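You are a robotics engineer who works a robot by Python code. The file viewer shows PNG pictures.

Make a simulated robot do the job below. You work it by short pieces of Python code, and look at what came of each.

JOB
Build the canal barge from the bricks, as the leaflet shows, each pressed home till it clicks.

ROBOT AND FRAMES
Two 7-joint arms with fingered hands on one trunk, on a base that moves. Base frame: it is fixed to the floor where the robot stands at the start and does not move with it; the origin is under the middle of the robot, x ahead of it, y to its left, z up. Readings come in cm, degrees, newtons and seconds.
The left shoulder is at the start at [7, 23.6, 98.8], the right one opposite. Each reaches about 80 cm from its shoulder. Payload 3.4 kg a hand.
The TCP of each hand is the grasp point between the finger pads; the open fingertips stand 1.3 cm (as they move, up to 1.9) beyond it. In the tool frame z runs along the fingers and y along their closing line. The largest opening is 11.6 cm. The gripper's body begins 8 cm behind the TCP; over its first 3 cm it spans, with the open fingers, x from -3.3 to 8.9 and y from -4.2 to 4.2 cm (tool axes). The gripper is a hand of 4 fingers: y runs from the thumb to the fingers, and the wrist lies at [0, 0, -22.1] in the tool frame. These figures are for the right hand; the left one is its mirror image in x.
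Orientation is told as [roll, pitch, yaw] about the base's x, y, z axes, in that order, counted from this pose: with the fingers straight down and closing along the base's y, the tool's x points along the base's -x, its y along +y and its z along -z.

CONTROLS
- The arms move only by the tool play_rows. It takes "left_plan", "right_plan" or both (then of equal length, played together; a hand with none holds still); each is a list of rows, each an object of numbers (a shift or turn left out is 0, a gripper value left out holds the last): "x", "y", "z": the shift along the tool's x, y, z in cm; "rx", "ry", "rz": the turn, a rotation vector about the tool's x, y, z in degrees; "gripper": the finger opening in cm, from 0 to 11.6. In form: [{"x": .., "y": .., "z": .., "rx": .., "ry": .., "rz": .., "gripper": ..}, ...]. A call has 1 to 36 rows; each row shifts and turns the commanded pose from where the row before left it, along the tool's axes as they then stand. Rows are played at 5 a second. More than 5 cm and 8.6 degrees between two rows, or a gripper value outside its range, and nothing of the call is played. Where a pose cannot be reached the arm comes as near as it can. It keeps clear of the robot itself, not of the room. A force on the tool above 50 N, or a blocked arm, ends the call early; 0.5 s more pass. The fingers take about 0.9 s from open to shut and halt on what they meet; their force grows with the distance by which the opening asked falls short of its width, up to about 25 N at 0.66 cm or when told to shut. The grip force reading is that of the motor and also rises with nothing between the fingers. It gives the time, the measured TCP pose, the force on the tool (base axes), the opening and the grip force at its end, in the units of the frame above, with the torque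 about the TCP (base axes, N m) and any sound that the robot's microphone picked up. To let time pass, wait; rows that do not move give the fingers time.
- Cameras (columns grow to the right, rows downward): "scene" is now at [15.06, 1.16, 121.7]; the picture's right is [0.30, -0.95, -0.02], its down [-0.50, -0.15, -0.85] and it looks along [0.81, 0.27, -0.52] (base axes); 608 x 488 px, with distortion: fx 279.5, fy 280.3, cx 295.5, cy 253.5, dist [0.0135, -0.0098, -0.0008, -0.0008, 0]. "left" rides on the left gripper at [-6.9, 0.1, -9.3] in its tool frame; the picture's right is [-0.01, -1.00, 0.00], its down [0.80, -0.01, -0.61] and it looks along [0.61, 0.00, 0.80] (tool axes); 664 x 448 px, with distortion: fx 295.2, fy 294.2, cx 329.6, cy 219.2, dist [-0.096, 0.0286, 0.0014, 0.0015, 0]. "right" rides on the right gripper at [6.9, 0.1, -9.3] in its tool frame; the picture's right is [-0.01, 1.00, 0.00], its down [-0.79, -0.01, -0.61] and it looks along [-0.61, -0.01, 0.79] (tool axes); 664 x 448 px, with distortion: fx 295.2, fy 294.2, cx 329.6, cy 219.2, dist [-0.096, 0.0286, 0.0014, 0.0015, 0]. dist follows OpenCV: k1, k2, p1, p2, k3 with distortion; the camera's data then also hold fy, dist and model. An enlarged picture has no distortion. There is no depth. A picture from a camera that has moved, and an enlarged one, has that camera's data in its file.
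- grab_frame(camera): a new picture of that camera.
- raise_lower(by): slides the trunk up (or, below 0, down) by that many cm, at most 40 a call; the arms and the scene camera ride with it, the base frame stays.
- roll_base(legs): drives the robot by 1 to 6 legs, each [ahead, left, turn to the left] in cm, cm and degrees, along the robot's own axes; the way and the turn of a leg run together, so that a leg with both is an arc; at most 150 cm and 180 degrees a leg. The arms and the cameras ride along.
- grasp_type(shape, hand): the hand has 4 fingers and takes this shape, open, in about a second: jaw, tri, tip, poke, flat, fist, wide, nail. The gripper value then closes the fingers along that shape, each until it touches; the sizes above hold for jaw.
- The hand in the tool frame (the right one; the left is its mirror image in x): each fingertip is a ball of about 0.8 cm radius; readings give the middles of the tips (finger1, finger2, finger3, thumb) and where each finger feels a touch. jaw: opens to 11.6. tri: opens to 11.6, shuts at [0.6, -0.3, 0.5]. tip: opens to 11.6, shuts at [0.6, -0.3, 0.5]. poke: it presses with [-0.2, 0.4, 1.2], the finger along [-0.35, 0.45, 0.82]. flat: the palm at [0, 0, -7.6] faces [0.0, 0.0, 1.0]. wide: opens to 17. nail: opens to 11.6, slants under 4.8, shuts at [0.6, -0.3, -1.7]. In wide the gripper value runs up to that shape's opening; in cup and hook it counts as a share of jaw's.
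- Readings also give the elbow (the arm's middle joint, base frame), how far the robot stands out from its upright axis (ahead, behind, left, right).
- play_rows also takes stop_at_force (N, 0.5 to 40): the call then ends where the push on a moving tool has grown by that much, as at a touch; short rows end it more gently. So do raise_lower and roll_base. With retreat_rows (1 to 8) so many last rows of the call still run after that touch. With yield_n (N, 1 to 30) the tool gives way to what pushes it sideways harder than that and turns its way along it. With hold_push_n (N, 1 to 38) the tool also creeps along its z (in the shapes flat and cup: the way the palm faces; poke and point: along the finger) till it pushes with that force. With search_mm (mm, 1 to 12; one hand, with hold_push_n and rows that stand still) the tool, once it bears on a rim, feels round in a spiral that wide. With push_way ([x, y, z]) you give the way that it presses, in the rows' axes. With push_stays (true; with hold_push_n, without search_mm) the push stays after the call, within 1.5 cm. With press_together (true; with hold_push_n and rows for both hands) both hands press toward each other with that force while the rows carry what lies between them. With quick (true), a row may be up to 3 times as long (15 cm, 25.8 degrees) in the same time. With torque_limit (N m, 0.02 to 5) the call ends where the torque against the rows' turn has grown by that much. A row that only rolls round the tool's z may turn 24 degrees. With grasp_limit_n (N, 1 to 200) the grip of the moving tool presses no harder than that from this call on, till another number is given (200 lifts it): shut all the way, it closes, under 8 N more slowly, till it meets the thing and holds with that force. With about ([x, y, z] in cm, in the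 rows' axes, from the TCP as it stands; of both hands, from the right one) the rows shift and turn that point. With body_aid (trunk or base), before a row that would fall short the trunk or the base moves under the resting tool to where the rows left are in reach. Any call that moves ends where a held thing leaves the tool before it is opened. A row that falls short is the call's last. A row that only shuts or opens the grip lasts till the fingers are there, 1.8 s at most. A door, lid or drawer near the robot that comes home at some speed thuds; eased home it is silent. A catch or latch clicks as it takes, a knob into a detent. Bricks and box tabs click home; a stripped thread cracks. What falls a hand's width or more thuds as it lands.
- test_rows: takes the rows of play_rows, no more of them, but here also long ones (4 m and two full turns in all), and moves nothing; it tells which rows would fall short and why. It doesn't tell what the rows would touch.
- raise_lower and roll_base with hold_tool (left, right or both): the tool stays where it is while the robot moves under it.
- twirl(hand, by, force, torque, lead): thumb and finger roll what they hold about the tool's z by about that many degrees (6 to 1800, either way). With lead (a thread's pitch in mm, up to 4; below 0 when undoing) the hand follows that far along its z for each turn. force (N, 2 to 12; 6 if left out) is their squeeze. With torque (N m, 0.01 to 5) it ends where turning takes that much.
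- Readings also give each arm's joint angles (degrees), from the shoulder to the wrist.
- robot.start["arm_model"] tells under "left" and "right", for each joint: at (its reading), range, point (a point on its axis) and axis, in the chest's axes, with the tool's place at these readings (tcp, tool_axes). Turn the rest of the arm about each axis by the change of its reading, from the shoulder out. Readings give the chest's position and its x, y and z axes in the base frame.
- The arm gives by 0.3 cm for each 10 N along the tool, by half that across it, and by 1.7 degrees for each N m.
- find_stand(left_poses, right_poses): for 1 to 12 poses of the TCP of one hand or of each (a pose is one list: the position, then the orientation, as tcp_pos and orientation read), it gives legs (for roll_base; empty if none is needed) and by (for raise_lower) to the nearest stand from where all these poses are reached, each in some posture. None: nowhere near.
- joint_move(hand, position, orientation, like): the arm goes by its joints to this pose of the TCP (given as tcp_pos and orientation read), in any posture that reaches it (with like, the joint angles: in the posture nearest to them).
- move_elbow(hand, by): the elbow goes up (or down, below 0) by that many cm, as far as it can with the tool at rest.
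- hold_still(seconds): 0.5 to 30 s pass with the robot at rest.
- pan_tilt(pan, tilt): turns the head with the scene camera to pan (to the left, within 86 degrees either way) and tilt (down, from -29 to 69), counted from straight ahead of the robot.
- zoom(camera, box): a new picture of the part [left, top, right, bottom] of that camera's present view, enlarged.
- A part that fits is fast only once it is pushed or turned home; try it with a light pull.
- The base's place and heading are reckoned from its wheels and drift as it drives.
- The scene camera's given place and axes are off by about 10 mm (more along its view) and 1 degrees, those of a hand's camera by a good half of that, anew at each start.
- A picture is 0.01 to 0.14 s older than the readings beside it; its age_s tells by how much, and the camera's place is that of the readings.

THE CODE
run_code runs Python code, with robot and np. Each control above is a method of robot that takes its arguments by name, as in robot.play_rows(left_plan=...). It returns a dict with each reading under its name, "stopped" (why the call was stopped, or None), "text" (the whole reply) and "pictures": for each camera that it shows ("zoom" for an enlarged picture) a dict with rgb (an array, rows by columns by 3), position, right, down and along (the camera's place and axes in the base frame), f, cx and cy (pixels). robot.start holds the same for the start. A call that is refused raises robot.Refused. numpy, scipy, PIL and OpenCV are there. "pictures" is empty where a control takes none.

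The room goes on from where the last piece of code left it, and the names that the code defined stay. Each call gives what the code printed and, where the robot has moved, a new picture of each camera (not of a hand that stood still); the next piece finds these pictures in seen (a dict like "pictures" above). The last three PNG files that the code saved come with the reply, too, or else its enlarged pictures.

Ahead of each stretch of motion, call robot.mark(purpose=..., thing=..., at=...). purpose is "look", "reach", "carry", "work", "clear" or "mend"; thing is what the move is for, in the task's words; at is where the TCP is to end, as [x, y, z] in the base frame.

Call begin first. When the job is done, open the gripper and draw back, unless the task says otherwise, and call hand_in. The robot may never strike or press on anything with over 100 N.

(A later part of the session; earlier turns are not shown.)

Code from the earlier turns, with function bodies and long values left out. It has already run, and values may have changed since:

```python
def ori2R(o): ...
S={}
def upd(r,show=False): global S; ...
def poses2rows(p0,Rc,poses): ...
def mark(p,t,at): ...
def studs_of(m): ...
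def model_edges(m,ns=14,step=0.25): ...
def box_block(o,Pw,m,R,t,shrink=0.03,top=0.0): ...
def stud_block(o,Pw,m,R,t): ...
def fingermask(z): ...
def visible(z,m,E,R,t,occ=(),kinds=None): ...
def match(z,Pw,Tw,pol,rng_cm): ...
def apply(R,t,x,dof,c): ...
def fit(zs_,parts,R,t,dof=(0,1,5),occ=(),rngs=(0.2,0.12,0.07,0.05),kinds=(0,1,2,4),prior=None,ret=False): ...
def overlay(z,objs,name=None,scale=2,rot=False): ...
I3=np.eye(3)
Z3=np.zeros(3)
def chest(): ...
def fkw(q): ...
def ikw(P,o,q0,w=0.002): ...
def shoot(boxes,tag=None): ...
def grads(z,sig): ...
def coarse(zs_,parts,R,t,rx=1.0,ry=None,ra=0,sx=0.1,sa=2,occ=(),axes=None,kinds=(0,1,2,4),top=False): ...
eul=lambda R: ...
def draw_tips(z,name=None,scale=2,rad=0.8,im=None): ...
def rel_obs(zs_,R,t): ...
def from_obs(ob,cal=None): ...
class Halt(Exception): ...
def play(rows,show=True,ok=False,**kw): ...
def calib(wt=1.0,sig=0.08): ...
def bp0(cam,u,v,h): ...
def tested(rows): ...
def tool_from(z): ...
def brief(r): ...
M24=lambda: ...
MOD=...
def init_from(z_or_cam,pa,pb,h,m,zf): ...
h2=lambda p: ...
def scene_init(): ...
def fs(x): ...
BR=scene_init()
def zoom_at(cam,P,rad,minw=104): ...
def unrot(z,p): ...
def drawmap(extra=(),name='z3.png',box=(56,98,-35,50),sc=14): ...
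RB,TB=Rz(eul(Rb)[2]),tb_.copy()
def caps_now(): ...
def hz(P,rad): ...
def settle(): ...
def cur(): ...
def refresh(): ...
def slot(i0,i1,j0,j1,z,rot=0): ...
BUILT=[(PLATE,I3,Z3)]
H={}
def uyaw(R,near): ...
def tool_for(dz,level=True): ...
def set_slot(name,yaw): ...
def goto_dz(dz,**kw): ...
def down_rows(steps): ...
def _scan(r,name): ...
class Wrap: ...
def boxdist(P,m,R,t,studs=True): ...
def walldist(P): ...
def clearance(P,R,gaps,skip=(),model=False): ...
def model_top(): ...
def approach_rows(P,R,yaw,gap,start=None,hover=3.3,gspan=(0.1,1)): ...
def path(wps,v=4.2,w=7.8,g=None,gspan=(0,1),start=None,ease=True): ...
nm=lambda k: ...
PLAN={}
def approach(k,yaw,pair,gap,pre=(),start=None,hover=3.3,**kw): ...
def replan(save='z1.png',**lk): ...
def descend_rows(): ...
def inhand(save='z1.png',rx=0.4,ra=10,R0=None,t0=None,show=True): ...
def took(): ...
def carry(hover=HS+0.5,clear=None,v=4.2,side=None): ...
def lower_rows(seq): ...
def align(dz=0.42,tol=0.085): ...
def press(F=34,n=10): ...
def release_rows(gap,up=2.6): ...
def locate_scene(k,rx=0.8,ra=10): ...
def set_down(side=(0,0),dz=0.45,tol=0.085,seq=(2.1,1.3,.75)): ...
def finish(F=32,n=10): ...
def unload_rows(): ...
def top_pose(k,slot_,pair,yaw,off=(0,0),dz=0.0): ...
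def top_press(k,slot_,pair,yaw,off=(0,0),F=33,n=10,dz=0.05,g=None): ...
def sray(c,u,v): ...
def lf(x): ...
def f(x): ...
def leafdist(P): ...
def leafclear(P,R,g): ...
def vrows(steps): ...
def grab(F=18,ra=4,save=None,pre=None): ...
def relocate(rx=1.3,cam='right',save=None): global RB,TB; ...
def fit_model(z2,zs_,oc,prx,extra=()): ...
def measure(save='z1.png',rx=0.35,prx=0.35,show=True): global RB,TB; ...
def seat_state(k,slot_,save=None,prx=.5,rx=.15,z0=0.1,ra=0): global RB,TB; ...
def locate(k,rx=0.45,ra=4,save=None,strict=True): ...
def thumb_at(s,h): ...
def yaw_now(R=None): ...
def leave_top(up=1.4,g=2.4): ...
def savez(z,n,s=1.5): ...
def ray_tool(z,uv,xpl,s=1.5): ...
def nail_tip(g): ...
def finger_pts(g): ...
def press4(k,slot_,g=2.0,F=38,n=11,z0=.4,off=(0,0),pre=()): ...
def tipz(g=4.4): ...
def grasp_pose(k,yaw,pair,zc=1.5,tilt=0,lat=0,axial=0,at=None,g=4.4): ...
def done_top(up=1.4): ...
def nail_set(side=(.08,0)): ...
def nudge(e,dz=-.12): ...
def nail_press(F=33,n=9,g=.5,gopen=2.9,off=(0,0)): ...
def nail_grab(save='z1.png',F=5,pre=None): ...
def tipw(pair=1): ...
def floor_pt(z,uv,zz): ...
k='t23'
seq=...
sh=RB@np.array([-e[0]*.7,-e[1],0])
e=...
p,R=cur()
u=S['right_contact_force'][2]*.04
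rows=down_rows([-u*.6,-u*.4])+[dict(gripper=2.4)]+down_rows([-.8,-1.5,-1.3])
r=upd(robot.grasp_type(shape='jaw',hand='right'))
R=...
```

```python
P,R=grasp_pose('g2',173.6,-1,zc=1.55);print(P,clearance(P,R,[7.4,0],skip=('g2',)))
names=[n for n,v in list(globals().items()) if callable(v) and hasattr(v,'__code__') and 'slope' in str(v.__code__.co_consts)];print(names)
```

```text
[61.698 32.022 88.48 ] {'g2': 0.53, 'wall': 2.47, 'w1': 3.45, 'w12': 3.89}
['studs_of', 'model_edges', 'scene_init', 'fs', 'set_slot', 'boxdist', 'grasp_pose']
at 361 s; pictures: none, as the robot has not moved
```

```python
R_,c_=BR['g2'];z=hz(c_+[0,0,1.5],4.1);best=None
for lip in(.35,.5,.58,.66,.75):
    m=dict(MOD['g2'],lip=lip);Ra,ca,i=fit([z],[(m,I3,Z3)],R_,c_,dof=(0,1,2,5),rngs=(.15,.1,.07,.05));print(lip,ca,i)
    if best is None or i['inl']>best[0]: best=(i['inl'],lip)
MOD['g1']['lip']=MOD['g2']['lip']=best[1]
PLAN['pair']=-1;PLAN['kw']=dict(zc=1.55);replan(save=None)
p,R=cur();P,o=PLAN['P'],PLAN['o'];Rt=ori2R(o);mark('reach',nm('g2'),P)
play(poses2rows(p,R,[(np.r_[p[:2]+(P[:2]-p[:2])*.35,p[2]-.15],Rt,None),(np.r_[p[:2]+(P[:2]-p[:2])*.85,p[2]-.5],Rt,None),(P+[0,0,2.2],Rt,None)]),show=False)
replan(save='z2.png')
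grab(pre=5.6,save='z1.png')
```

```text
0.35 [60.158 32.193 86.452] {'n': 160, 'N': 219, 'rms': 0.0078, 'inl': 0.69, 'bias': {0: 0.001, 1: 0.005}}
0.5 [60.185 32.19  86.501] {'n': 164, 'N': 219, 'rms': 0.0073, 'inl': 0.67, 'bias': {0: 0.003, 1: 0.008}}
0.58 [60.176 32.192 86.485] {'n': 166, 'N': 219, 'rms': 0.0076, 'inl': 0.66, 'bias': {0: 0.002, 1: 0.006}}
0.66 [60.173 32.193 86.48 ] {'n': 174, 'N': 219, 'rms': 0.0076, 'inl': 0.74, 'bias': {0: 0.002, 1: 0.007}}
0.75 [60.166 32.195 86.465] {'n': 179, 'N': 219, 'rms': 0.0062, 'inl': 0.78, 'bias': {0: 0.001, 1: 0.007}}
located g2 [60.165 32.194 86.464] 83.65 moved [ 0.01 -0.    0.01] 0.78 178
clearance {'g2': 0.53, 'wall': 2.48, 'w1': 3.46, 'w12': 3.9}
located g2 [60.115 32.305 86.502] 83.73 moved [-0.05  0.11  0.04] 0.67 155
clearance {'g2': 0.53, 'wall': 2.47, 'w1': 3.35, 'w12': 3.79}
time_s: 369.8 | tcp_pos: [61.71, 32.17, 88.69] | orientation: [0.2, -0.1, 173.5] | force: [0.1, 0.0, -0.3] | torque: [0.02, -0.02, -0.02] | finger_gap: 3.94 | grip_force: 18.2 | joint angles: [65.1, 50.8, -68.8, 123.3, -102.2, 99.7, 17.9]
     {'right_touch': [None, [-1.97, 3.18, 0.44], [-1.92, -3.23, 0.54], None]}
in hand [-1.57  0.04  1.88] world [60.12 32.04 86.81] [-1.4   0.59 84.24] fit 0.7 114 tips [[1.92, 1.07, -0.13], [-1.87, 3.71, 0.45], [-1.9, -3.82, 0.5], [1.93, -1.71, 0.15]]
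at 371 s; pictures: scene, right, z2.png, z1.png
```

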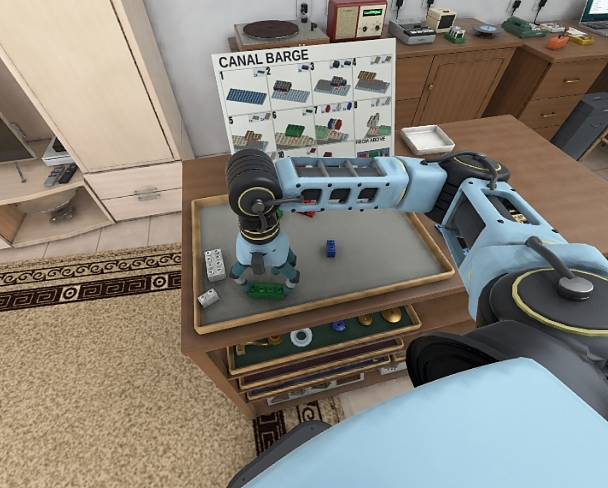

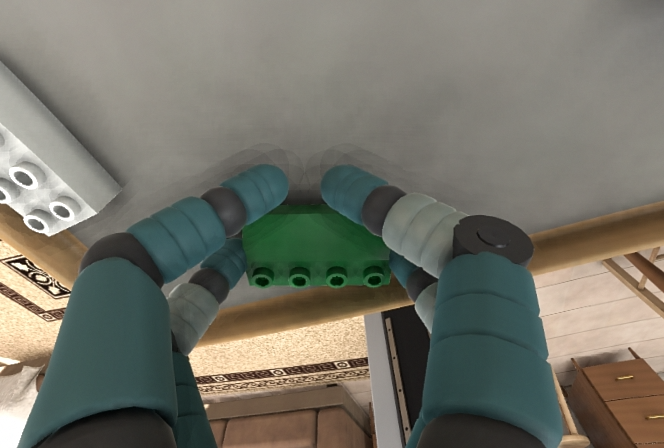

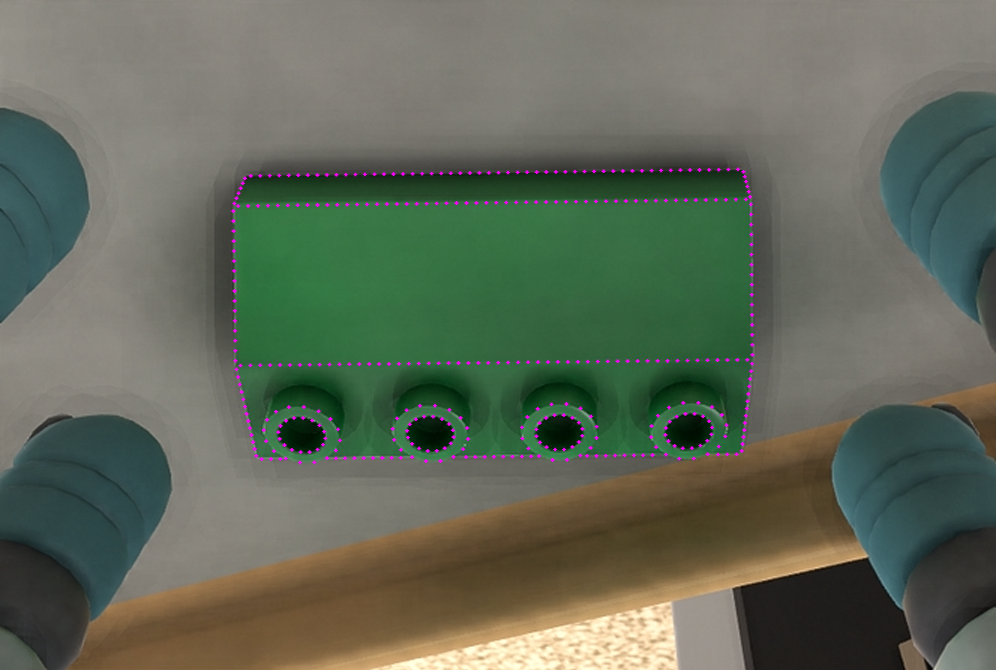

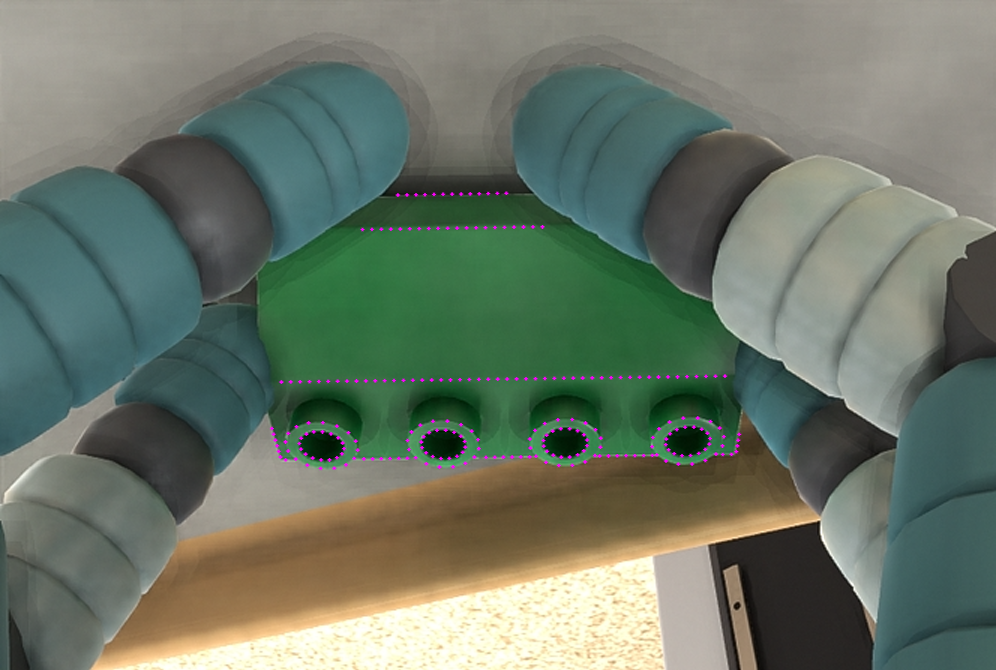

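```python
set_slot('G2',196);P,o=tool_for(0);print(P,o,clearance(P,ori2R(o),[6.0,7.4],model=True))
carry(hover=1.6)
inhand(save=None,ra=2);relocate(.9);measure()
```

```text
[ 78.145 -16.77   91.07 ] [ -0.383  -1.336 195.843] {'built10': 0.19, 'built8': 0.24, 'built11': 0.44, 'built7': 0.47}
time_s: 376.3 | tcp_pos: [78.31, -16.77, 92.46] | orientation: [-0.7, -1.2, -164.0] | force: [0.2, 0.3, 0.1] | torque: [0.01, 0.0, -0.01] | finger_gap: 3.93 | grip_force: 18.5 | joint angles: [64.1, 110.8, -73.5, 82.8, -79.6, 84.6, -100.4]
     {'right_touch': [None, [-1.9, 3.28, 0.54], [-1.87, -3.21, 0.43], None]}
in hand [-1.54  0.03  1.88] world [ 76.95 -17.13  90.71] [ -0.1   -0.37 106.54] fit 0.6 110 tips [[1.92, 1.07, -0.13], [-1.87, 3.71, 0.45], [-1.9, -3.82, 0.5], [1.93, -1.71, 0.15]]
plate by right [ 75.32 -17.58  86.03] [  0.43  -0.11 -73.64] moved [0.25 0.1  0.  ] 0.85 0.73 448
in hand [-1.54  0.03  1.88] fit 0.6 110 | plate [ 75.31 -17.58  86.03] [  0.36  -0.1  -73.66] fit 0.72 562
  brick vs slot: shift [0.029 0.129 1.465] turn [-0.16  0.53  0.11]
at 382 s; pictures: scene, right, z1.png
```

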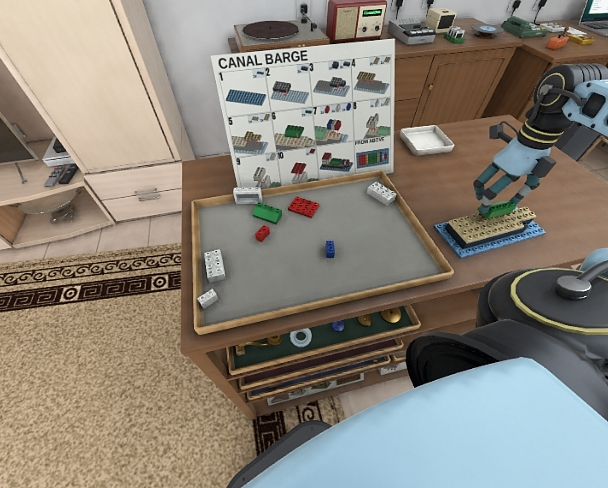

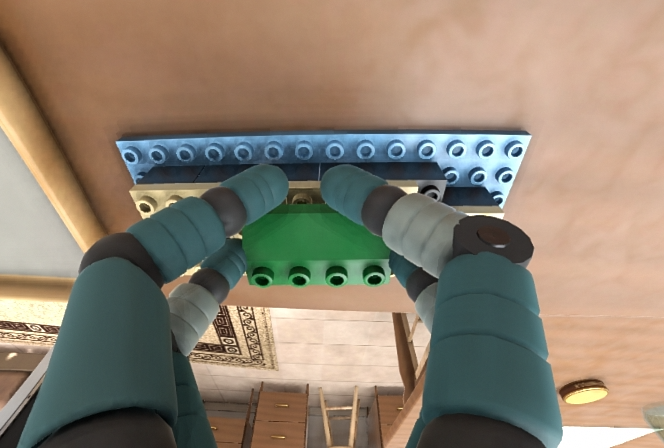

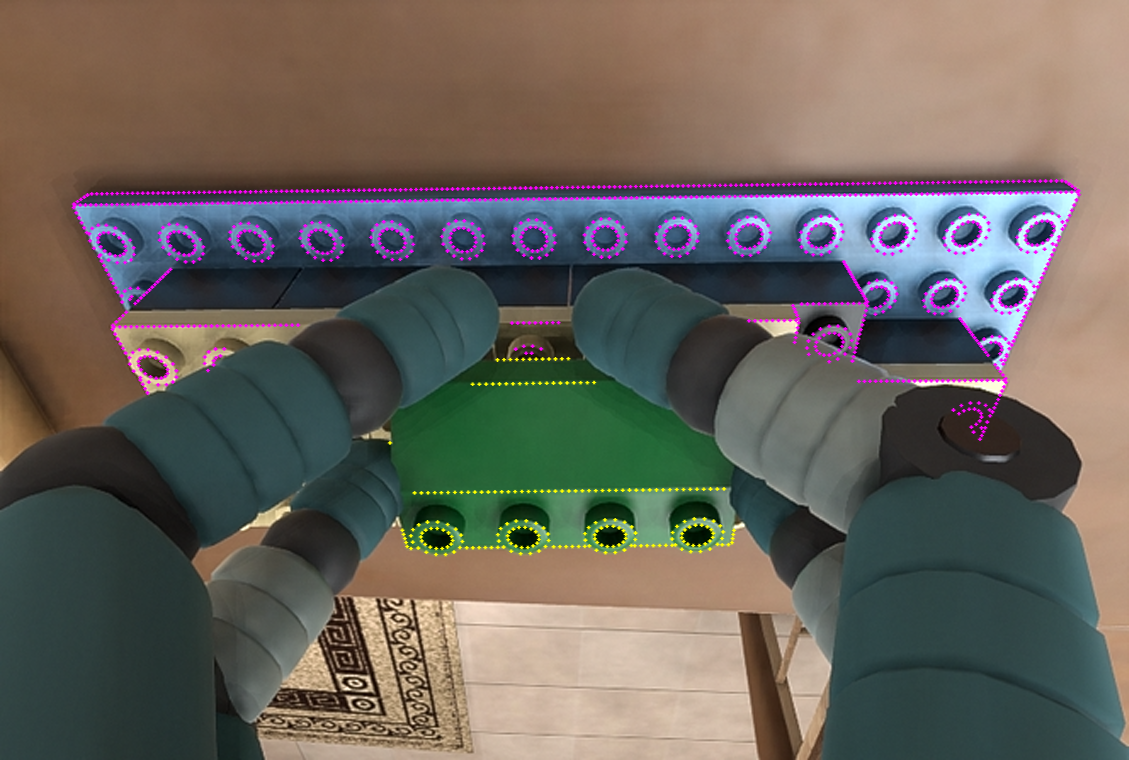

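```python
set_down((0,0),seq=(.9,));h=finish(F=31,n=10)
savez(zoom_at('scene',TB+RB@H['slot'][1],5),'z2.png')
```

```text
in hand [-1.55  0.04  1.87] fit 0.66 120 | plate [ 75.21 -17.6   85.96] [  0.01  -0.05 -73.67] fit 0.74 662
  brick vs slot: shift [-0.039  0.008  0.436] turn [ 0.38 -0.32  0.19]
time_s: 389.4 | tcp_pos: [78.1, -16.42, 90.69] | orientation: [0.1, -1.6, -164.1] | force: [5.4, -0.2, 38.1] | torque: [-0.22, 0.7, 0.07] | finger_gap: 3.9 | grip_force: 18.4 | joint angles: [62.7, 109.8, -76.0, 82.7, -79.7, 81.2, -100.0]
     {'right_mean force': [2.39, -0.78, 21.44], 'right_touch': [None, [-1.84, 3.73, 0.65], [-2.0, -3.37, 0.66], None], 'heard': 'click'}
   tips [[1.92, 1.07, -0.13], [-1.9, 3.9, 0.41], [-1.95, -3.55, 0.27], [1.93, -1.71, 0.15]]
in hand [-1.49  0.22  1.57] world [ 76.77 -16.91  89.21] [ -0.92  -0.05 106.1 ] fit 0.6 108 tips [[1.92, 1.07, -0.13], [-1.9, 3.9, 0.41], [-1.95, -3.55, 0.27], [1.93, -1.71, 0.15]]
in hand [-1.52  0.22  1.58] fit 0.58 107 | plate [ 75.19 -17.37  85.97] [ -0.07  -0.08 -73.73] fit 0.7 705
  brick vs slot: shift [-0.001  0.023  0.033] turn [ 0.83  0.22 -0.33]
HEARD click
at 395 s; pictures: scene, right, left, z1.png, z2.png
```

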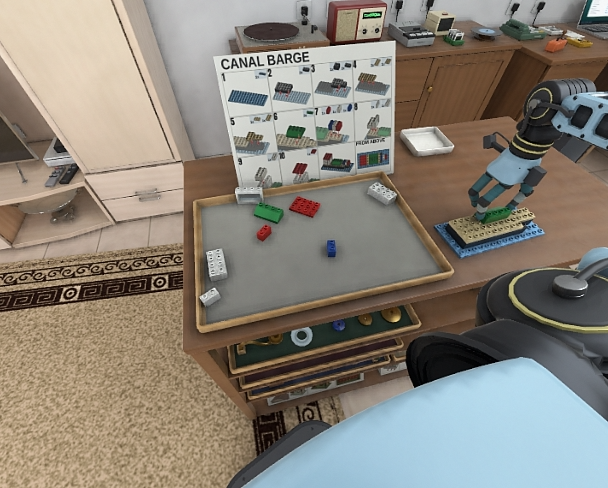

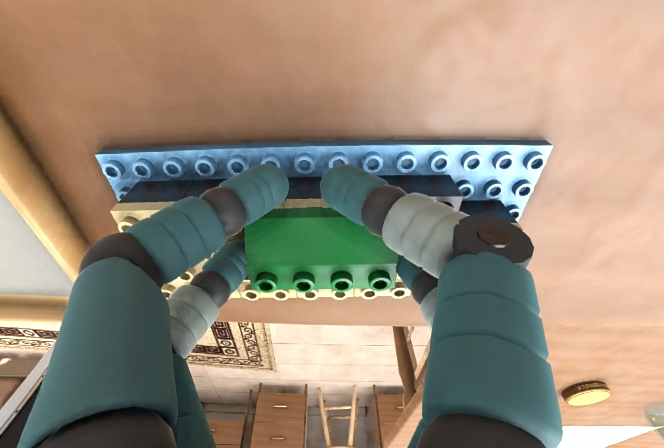

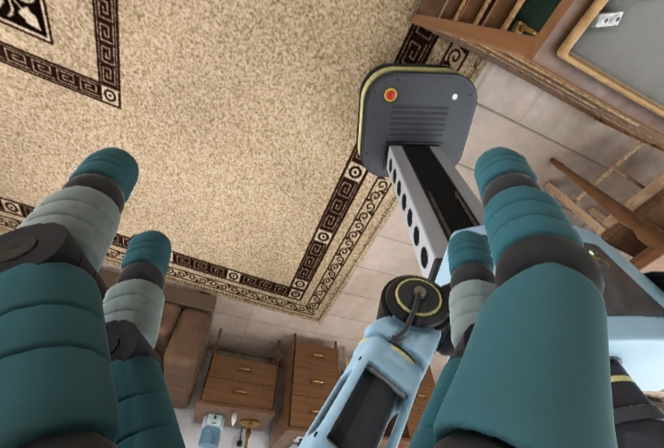

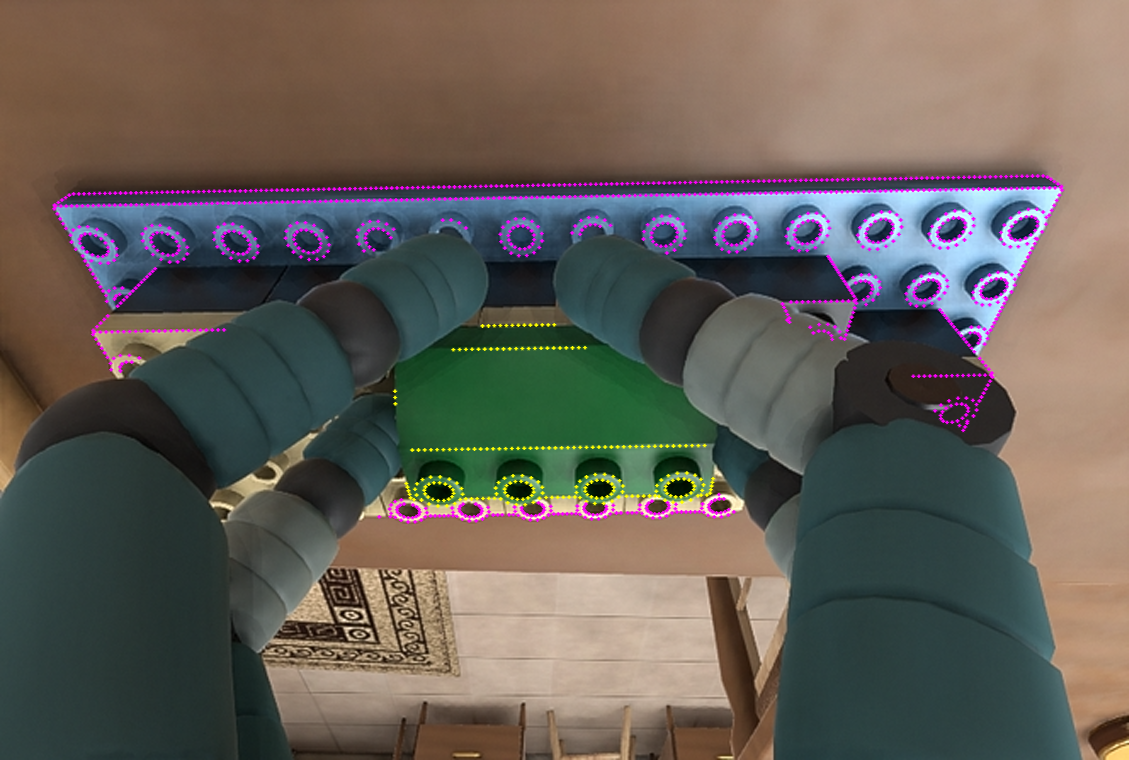

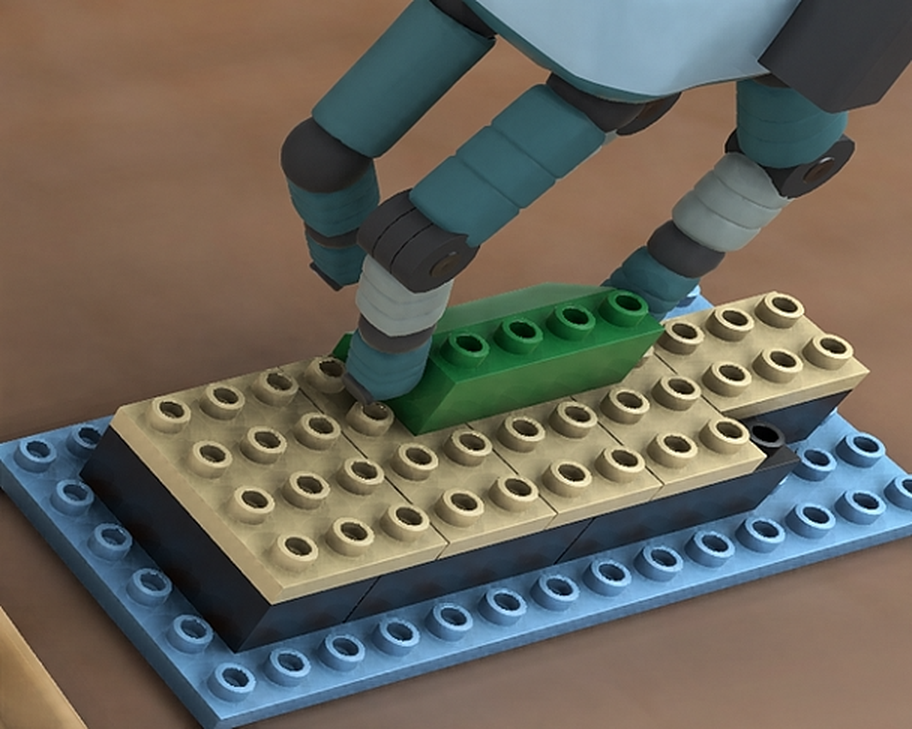

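```python
for tl_ in(0,6,-6):
    P,R=grasp_pose('g1',154,1,zc=1.55,tilt=tl_);print(tl_,(P+R@[-1.9,0,.48])[2],clearance(P,R,[7.4,6,5,4,3,2,1,0],skip=('g1',)))
release_rows(7.2,up=2.6)
approach('g1',154,1,7.4,zc=1.55);replan(strict=False);locate('r12',strict=False);locate('win',strict=False,save='z2.png')
print(clearance(PLAN['P'],ori2R(PLAN['o']),[7.4,6,5,4,3,2,1,0],skip=('g1',)))
```

```text
0 87.95 {'r12': 0.12, 'g1': 0.53, 'win': 1.02, 'r34': 2.79}
6 87.55279183958292 {'r12': 0.01, 'g1': 0.53, 'win': 1.24, 'r34': 2.79}
-6 88.34720816041708 {'r12': 0.14, 'g1': 0.53, 'win': 0.75, 'r34': 2.79}
built G2 12
time_s: 397.6 | tcp_pos: [78.22, -16.67, 93.1] | orientation: [-0.2, -1.2, -164.1] | force: [0.2, 0.9, -0.5] | torque: [0.02, -0.02, -0.01] | finger_gap: 7.29 | grip_force: 0.0 | joint angles: [62.8, 111.8, -72.0, 84.0, -79.4, 84.8, -99.8]
time_s: 401.8 | tcp_pos: [79.35, 33.9, 91.59] | orientation: [0.0, 0.3, 154.0] | force: [0.5, 0.5, -0.3] | torque: [0.01, -0.01, 0.0] | finger_gap: 7.49 | grip_force: 0.1 | joint angles: [71.7, 40.9, -63.1, 82.1, -106.3, 102.1, 5.1]
located g1 [80.924 32.982 86.487] -116.26 moved [ 0.18 -0.13  0.09] 0.91 216
clearance {'g1': 0.53, 'win': 0.86, 'r12': 1.11, 'r34': 2.62}
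located r12 [74.585 33.677 86.547] -35.56 moved [ 0.21 -0.13  0.15] 0.87 98
located win [85.998 37.698 86.572] -90.18 moved [-0.03 -0.17  0.17] 0.81 165
{'r12': 0.08, 'g1': 0.53, 'win': 0.79, 'r34': 2.62}
at 402 s; pictures: scene, right, left, z1.png, z2.png
```

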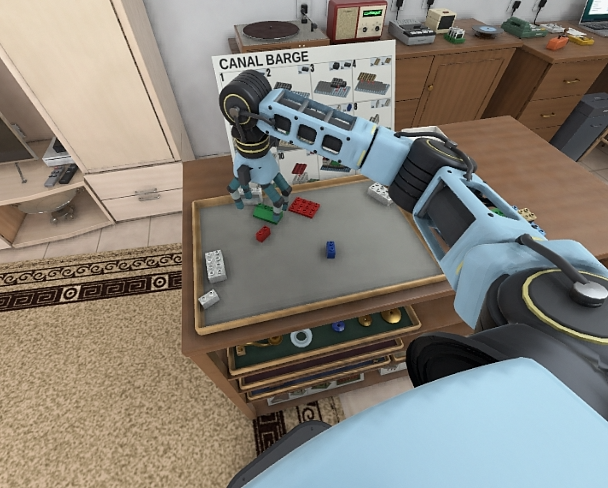

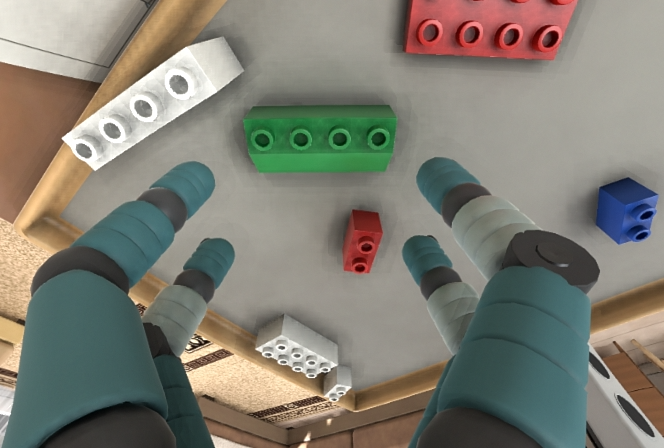

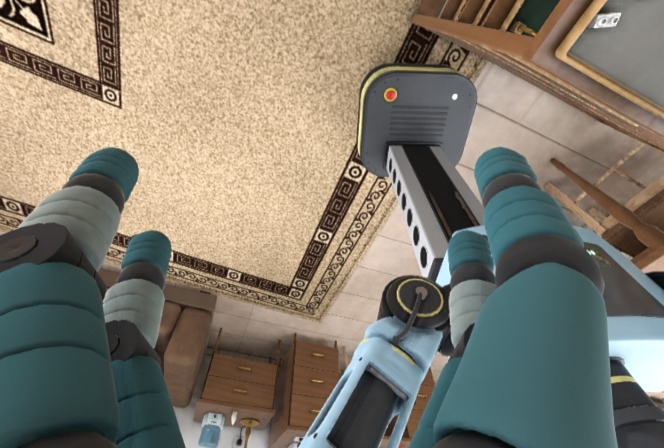

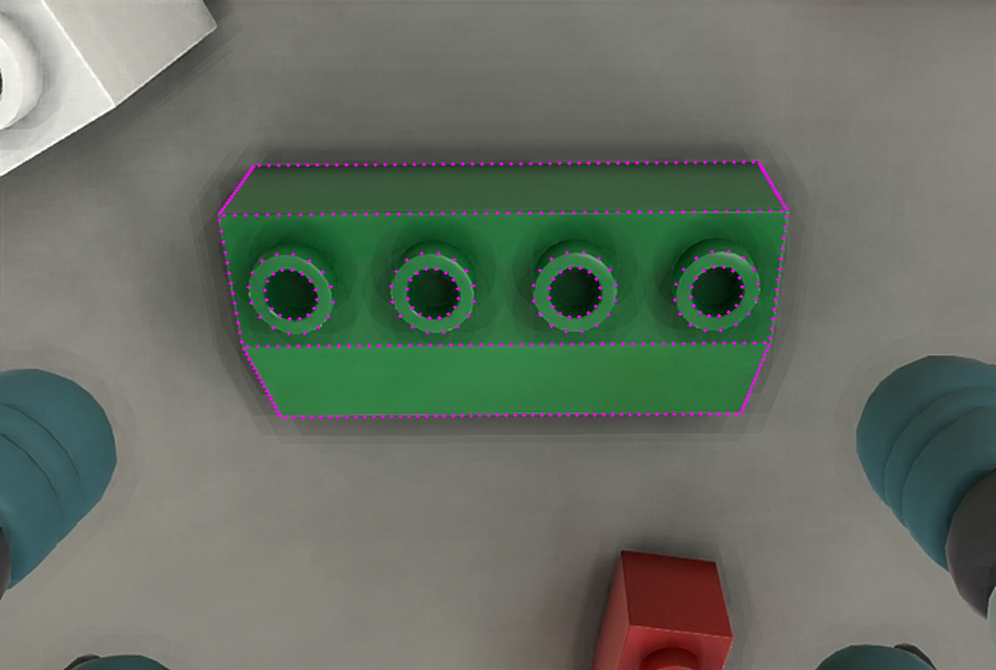

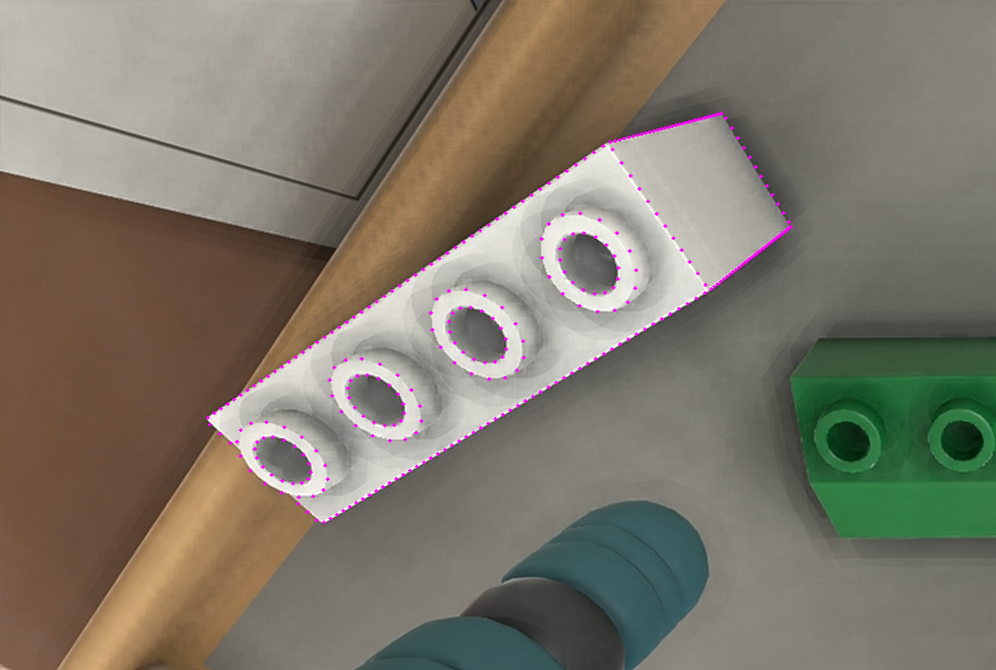

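```python
PLAN['kw']=dict(zc=1.55,at=.44);replan(save=None)
grab(pre=5.6,save='z1.png');locate('r12',strict=False,rx=.3)
```

```text
located g1 [80.923 32.981 86.495] -116.22 moved [-0.   -0.    0.01] 0.84 197
clearance {'g1': 0.53, 'win': 0.72, 'r12': 0.99, 'r34': 2.54}
time_s: 405.0 | tcp_pos: [79.75, 33.68, 88.81] | orientation: [0.3, -0.2, 153.5] | force: [1.0, -0.1, 0.5] | torque: [0.0, 0.03, 0.01] | finger_gap: 4.61 | grip_force: 18.1 | joint angles: [69.9, 41.0, -63.6, 80.8, -107.0, 100.0, 4.2]
     {'right_touch': [[1.87, 3.19, 0.46], None, None, [1.91, -3.08, 0.44]]}
in hand [1.28 0.02 1.98] world [80.83 33.01 86.91] [   1.13    0.65 -116.58] fit 0.9 191 tips [[1.93, 3.71, 0.48], [-1.9, 1.07, -0.1], [-1.94, -1.03, -0.05], [1.88, -3.6, 0.42]]
located r12 [74.572 33.662 86.581] -35.34 moved [-0.01 -0.02  0.03] 0.79 15
at 405 s; pictures: scene, right, z1.png
```

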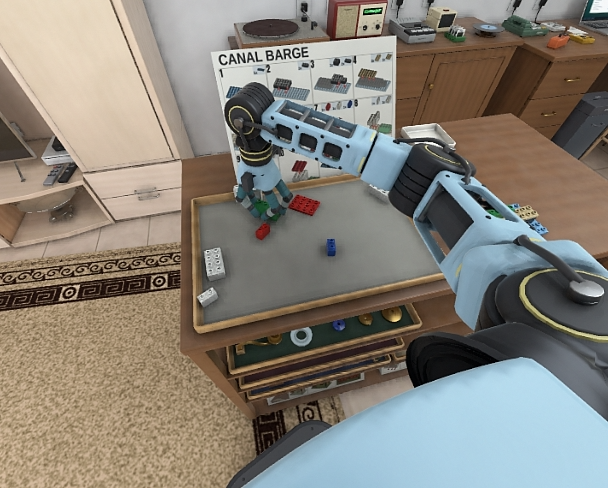

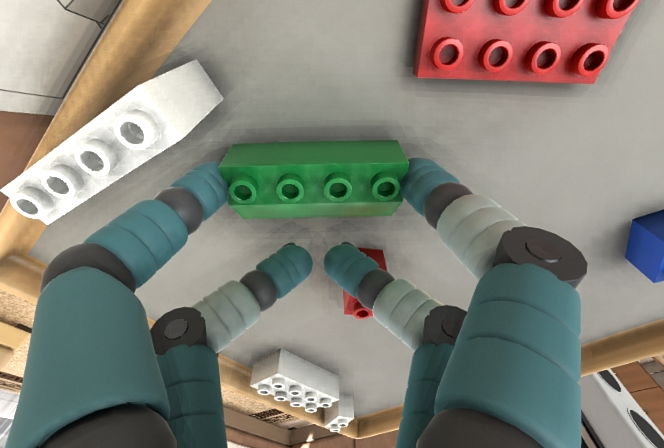

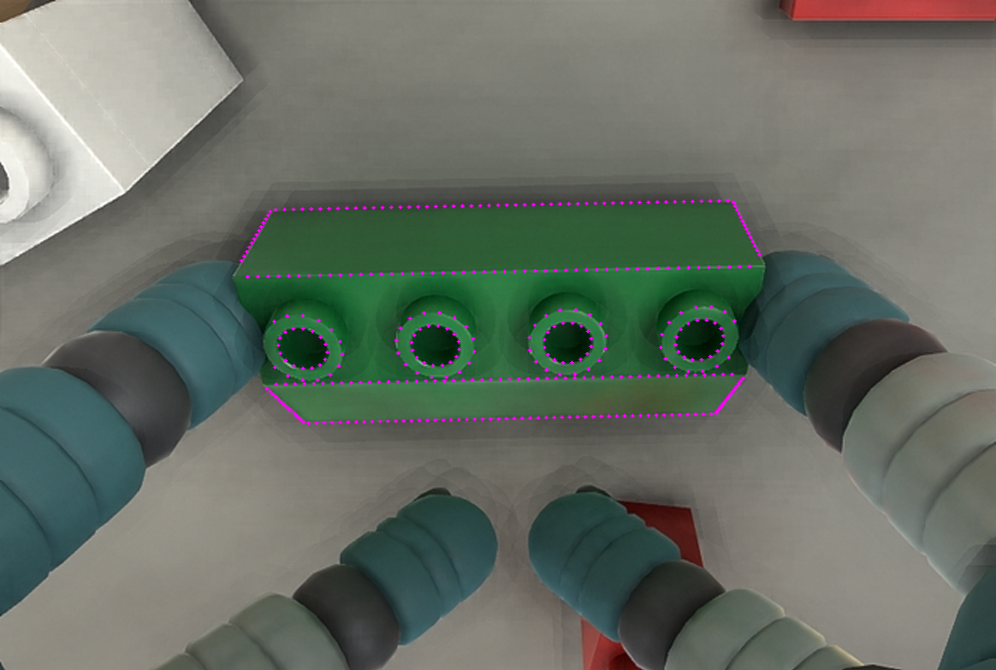

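```python
set_slot('G1',196);P,o=tool_for(0);print(P,o,clearance(P,ori2R(o),[6.0,7.4],model=True))
carry(hover=2.6,side=(0,-.3,0))
inhand(save=None,ra=2);relocate(.9);measure()
```

```text
[ 72.45  -18.106  91.186] [  1.163  -1.323 196.273] {'built8': 0.21, 'built12': 0.34, 'built10': 0.36, 'built7': 0.37}
time_s: 409.8 | tcp_pos: [72.35, -18.2, 93.42] | orientation: [1.0, -1.1, -163.6] | force: [-0.1, -0.1, -0.6] | torque: [0.03, 0.05, -0.01] | finger_gap: 4.57 | grip_force: 17.3 | joint angles: [66.9, 124.4, -76.4, 96.9, -79.1, 83.8, -100.0]
     {'right_touch': [[1.86, 3.24, 0.4], None, None, [1.93, -3.06, 0.4]]}
in hand [1.33 0.03 2.  ] world [ 73.72 -17.95  91.32] [  0.59  -0.36 -73.44] fit 0.76 163 tips [[1.93, 3.71, 0.48], [-1.9, 1.03, -0.14], [-1.94, -1.03, -0.05], [1.88, -3.6, 0.42]]
plate by right [ 75.13 -17.57  85.91] [  0.15  -0.06 -73.84] moved [-0.05 -0.2  -0.06] 0.63 0.73 1025
in hand [1.32 0.03 2.01] fit 0.85 179 | plate [ 75.13 -17.57  85.92] [  0.15  -0.04 -73.85] fit 0.72 1324
  brick vs slot: shift [-0.027  0.138  2.2  ] turn [ 0.41 -0.33  0.46]
at 410 s; pictures: scene, right, left, z1.png
```

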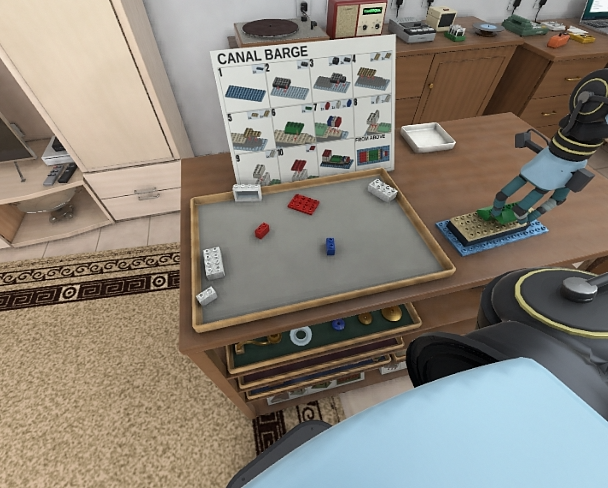

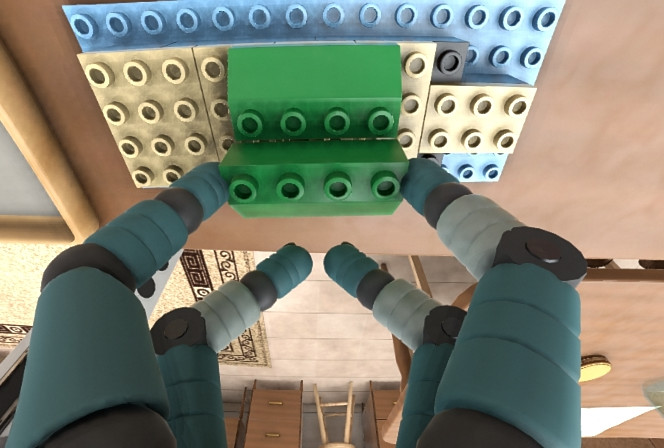

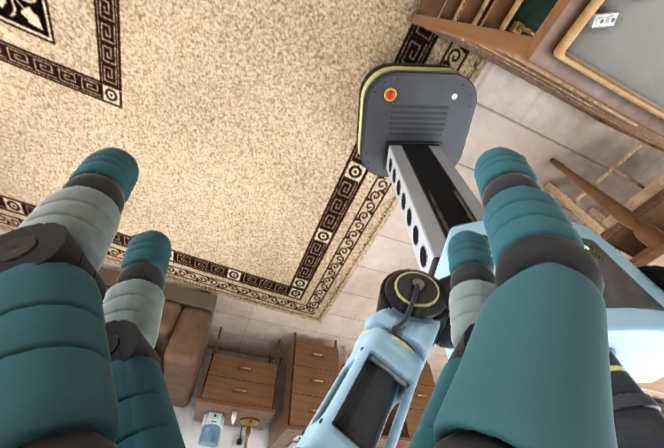

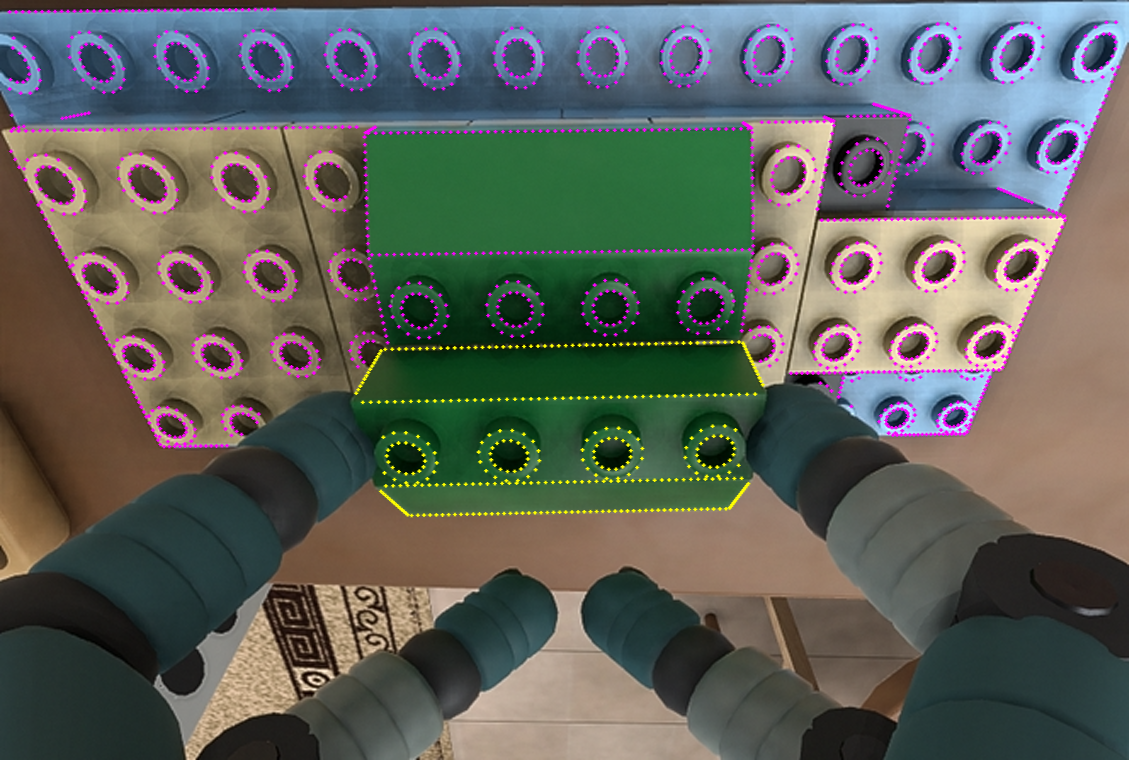

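```python
play(lower_rows([(2.2,(0,-.2)),(2.0,(0,-.2)),(1.4,(0,-.15)),(.85,(0,-.08)),(.45,(0,-.03))]))
e,er=measure(None,rx=.15,prx=.3)
if np.abs(e[:2]).max()>.085 or abs(er[2])>1.0: align(.45,.085)
h=finish(F=30,n=10)
savez(zoom_at('scene',TB+RB@H['slot'][1],5),'z2.png')
```

```text
time_s: 411.2 | tcp_pos: [72.25, -18.2, 91.73] | orientation: [0.4, -1.1, -164.1] | force: [0.1, -0.8, 0.0] | torque: [0.03, 0.0, 0.01] | finger_gap: 4.57 | grip_force: 18.0 | joint angles: [66.9, 124.1, -79.3, 96.9, -78.9, 80.9, -99.9]
     {'right_touch': [[1.86, 3.25, 0.4], None, None, [1.87, -3.19, 0.32]]}
in hand [1.34 0.03 1.99] fit 0.76 162 | plate [ 75.15 -17.41  86.04] [  0.28  -0.05 -73.71] fit 0.73 1168
  brick vs slot: shift [-0.058  0.049  0.471] turn [ 0.64  0.11 -0.03]
time_s: 413.3 | tcp_pos: [72.11, -18.11, 90.85] | orientation: [0.5, 0.0, -164.2] | force: [2.8, -1.9, 27.7] | torque: [0.21, -0.46, -0.02] | finger_gap: 4.53 | grip_force: 18.0 | joint angles: [66.9, 124.0, -81.2, 96.9, -78.9, 78.1, -100.1]
     {'right_mean force': [2.25, -1.25, 18.98], 'right_touch': [[1.87, 3.42, 0.46], None, None, [1.9, -3.17, 0.62]]}
   tips [[1.85, 3.96, 0.34], [-1.9, 1.03, -0.14], [-1.94, -1.03, -0.05], [1.85, -3.57, 0.29]]
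in hand [1.35 0.21 1.45] world [ 73.51 -17.85  89.51] [ -0.12  -0.37 -73.7 ] fit 0.78 180 tips [[1.85, 3.96, 0.34], [-1.9, 1.03, -0.14], [-1.94, -1.03, -0.05], [1.85, -3.57, 0.29]]
in hand [1.34 0.22 1.45] fit 0.77 173 | plate [ 75.02 -17.41  86.06] [  0.21  -0.07 -73.77] fit 0.73 1158
  brick vs slot: shift [0.009 0.029 0.251] turn [-0.46 -0.43  0.1 ]
HEARD None
at 413 s; pictures: scene, right, left, z1.png, z2.png
```

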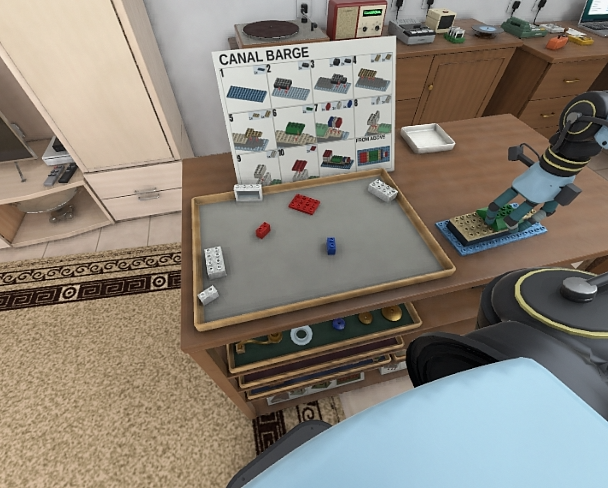

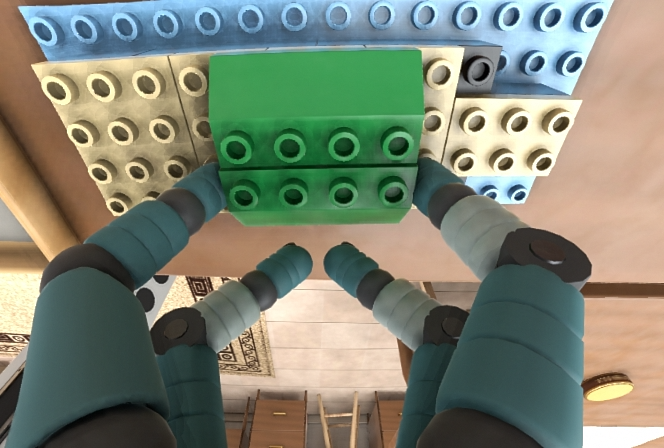

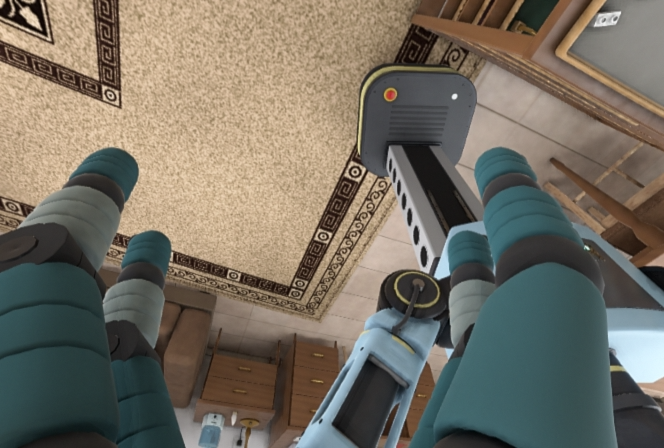

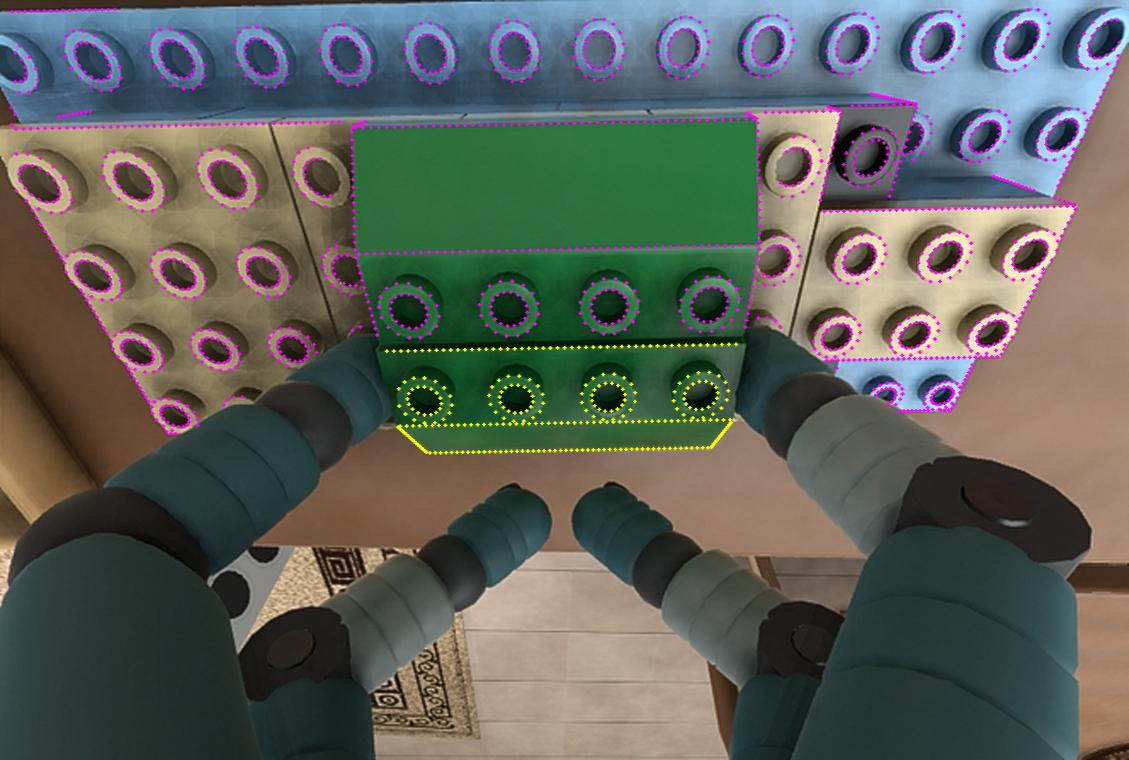

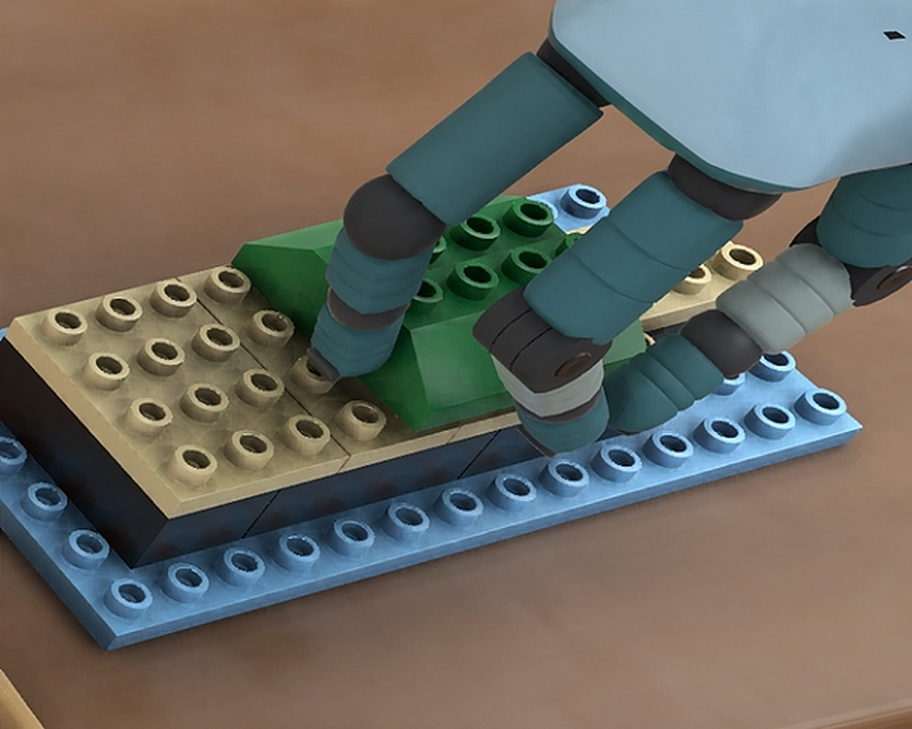

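```python
def to_top(gopen,g,up,pair,off,F=33,n=9,dz=.3):
    k=H['k'];mark('work',nm(k),top_pose(k,H['slot'],pair,H['yaw'],off,0)[0])
    play(unload_rows()+[dict(gripper=gopen)],show=False);settle();p,R=cur()
    P,Rt=top_pose(k,H['slot'],pair,H['yaw'],off,dz+.35)
    play(poses2rows(p,R,[(np.r_[p[:2],p[2]+(P[2]-p[2])*.45],R,None),(np.r_[(p[:2]+P[:2])/2,P[2]-.05],Rt,None),(P,Rt,None),(P,Rt,g)]),show=False);settle()
    h=top_press(k,H['slot'],pair,H['yaw'],off,F,n,dz+.08)
    e,er=seat_state(k,H['slot'],save='z1.png',rx=.15,z0=.05);savez(zoom_at('scene',TB+RB@H['slot'][1],5),'z2.png');return h
h=to_top(7.0,3.2,2.2,1,(0,.62),F=32,n=9,dz=.25)
```

```text
time_s: 420.9 | tcp_pos: [72.12, -18.18, 92.87] | orientation: [0.5, 1.7, -164.1] | force: [2.3, -3.5, 34.5] | torque: [0.09, -0.61, 0.15] | finger_gap: 3.15 | grip_force: 0.0 | joint angles: [66.6, 126.0, -78.6, 97.7, -77.4, 79.1, -101.0]
     {'right_mean force': [1.23, -1.56, 26.3], 'right_touch': [[1.76, 2.63, 1.46], None, None, [1.65, -2.54, 1.31]], 'heard': 'click'}
   tips [[1.87, 2.37, 0.51], [-1.93, 2.38, 0.48], [-1.9, -2.37, 0.5], [1.84, -2.34, 0.35]] HEARD click
plate [ 74.88 -17.14  85.95] [  0.22  -0.1  -73.92] 0.72 1475 | brick vs slot [ 0.004  0.005 -0.048] [ 0.49 -0.13  0.08] 0.77 118
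at 421 s; pictures: scene, right, left, z1.png, z2.png
```

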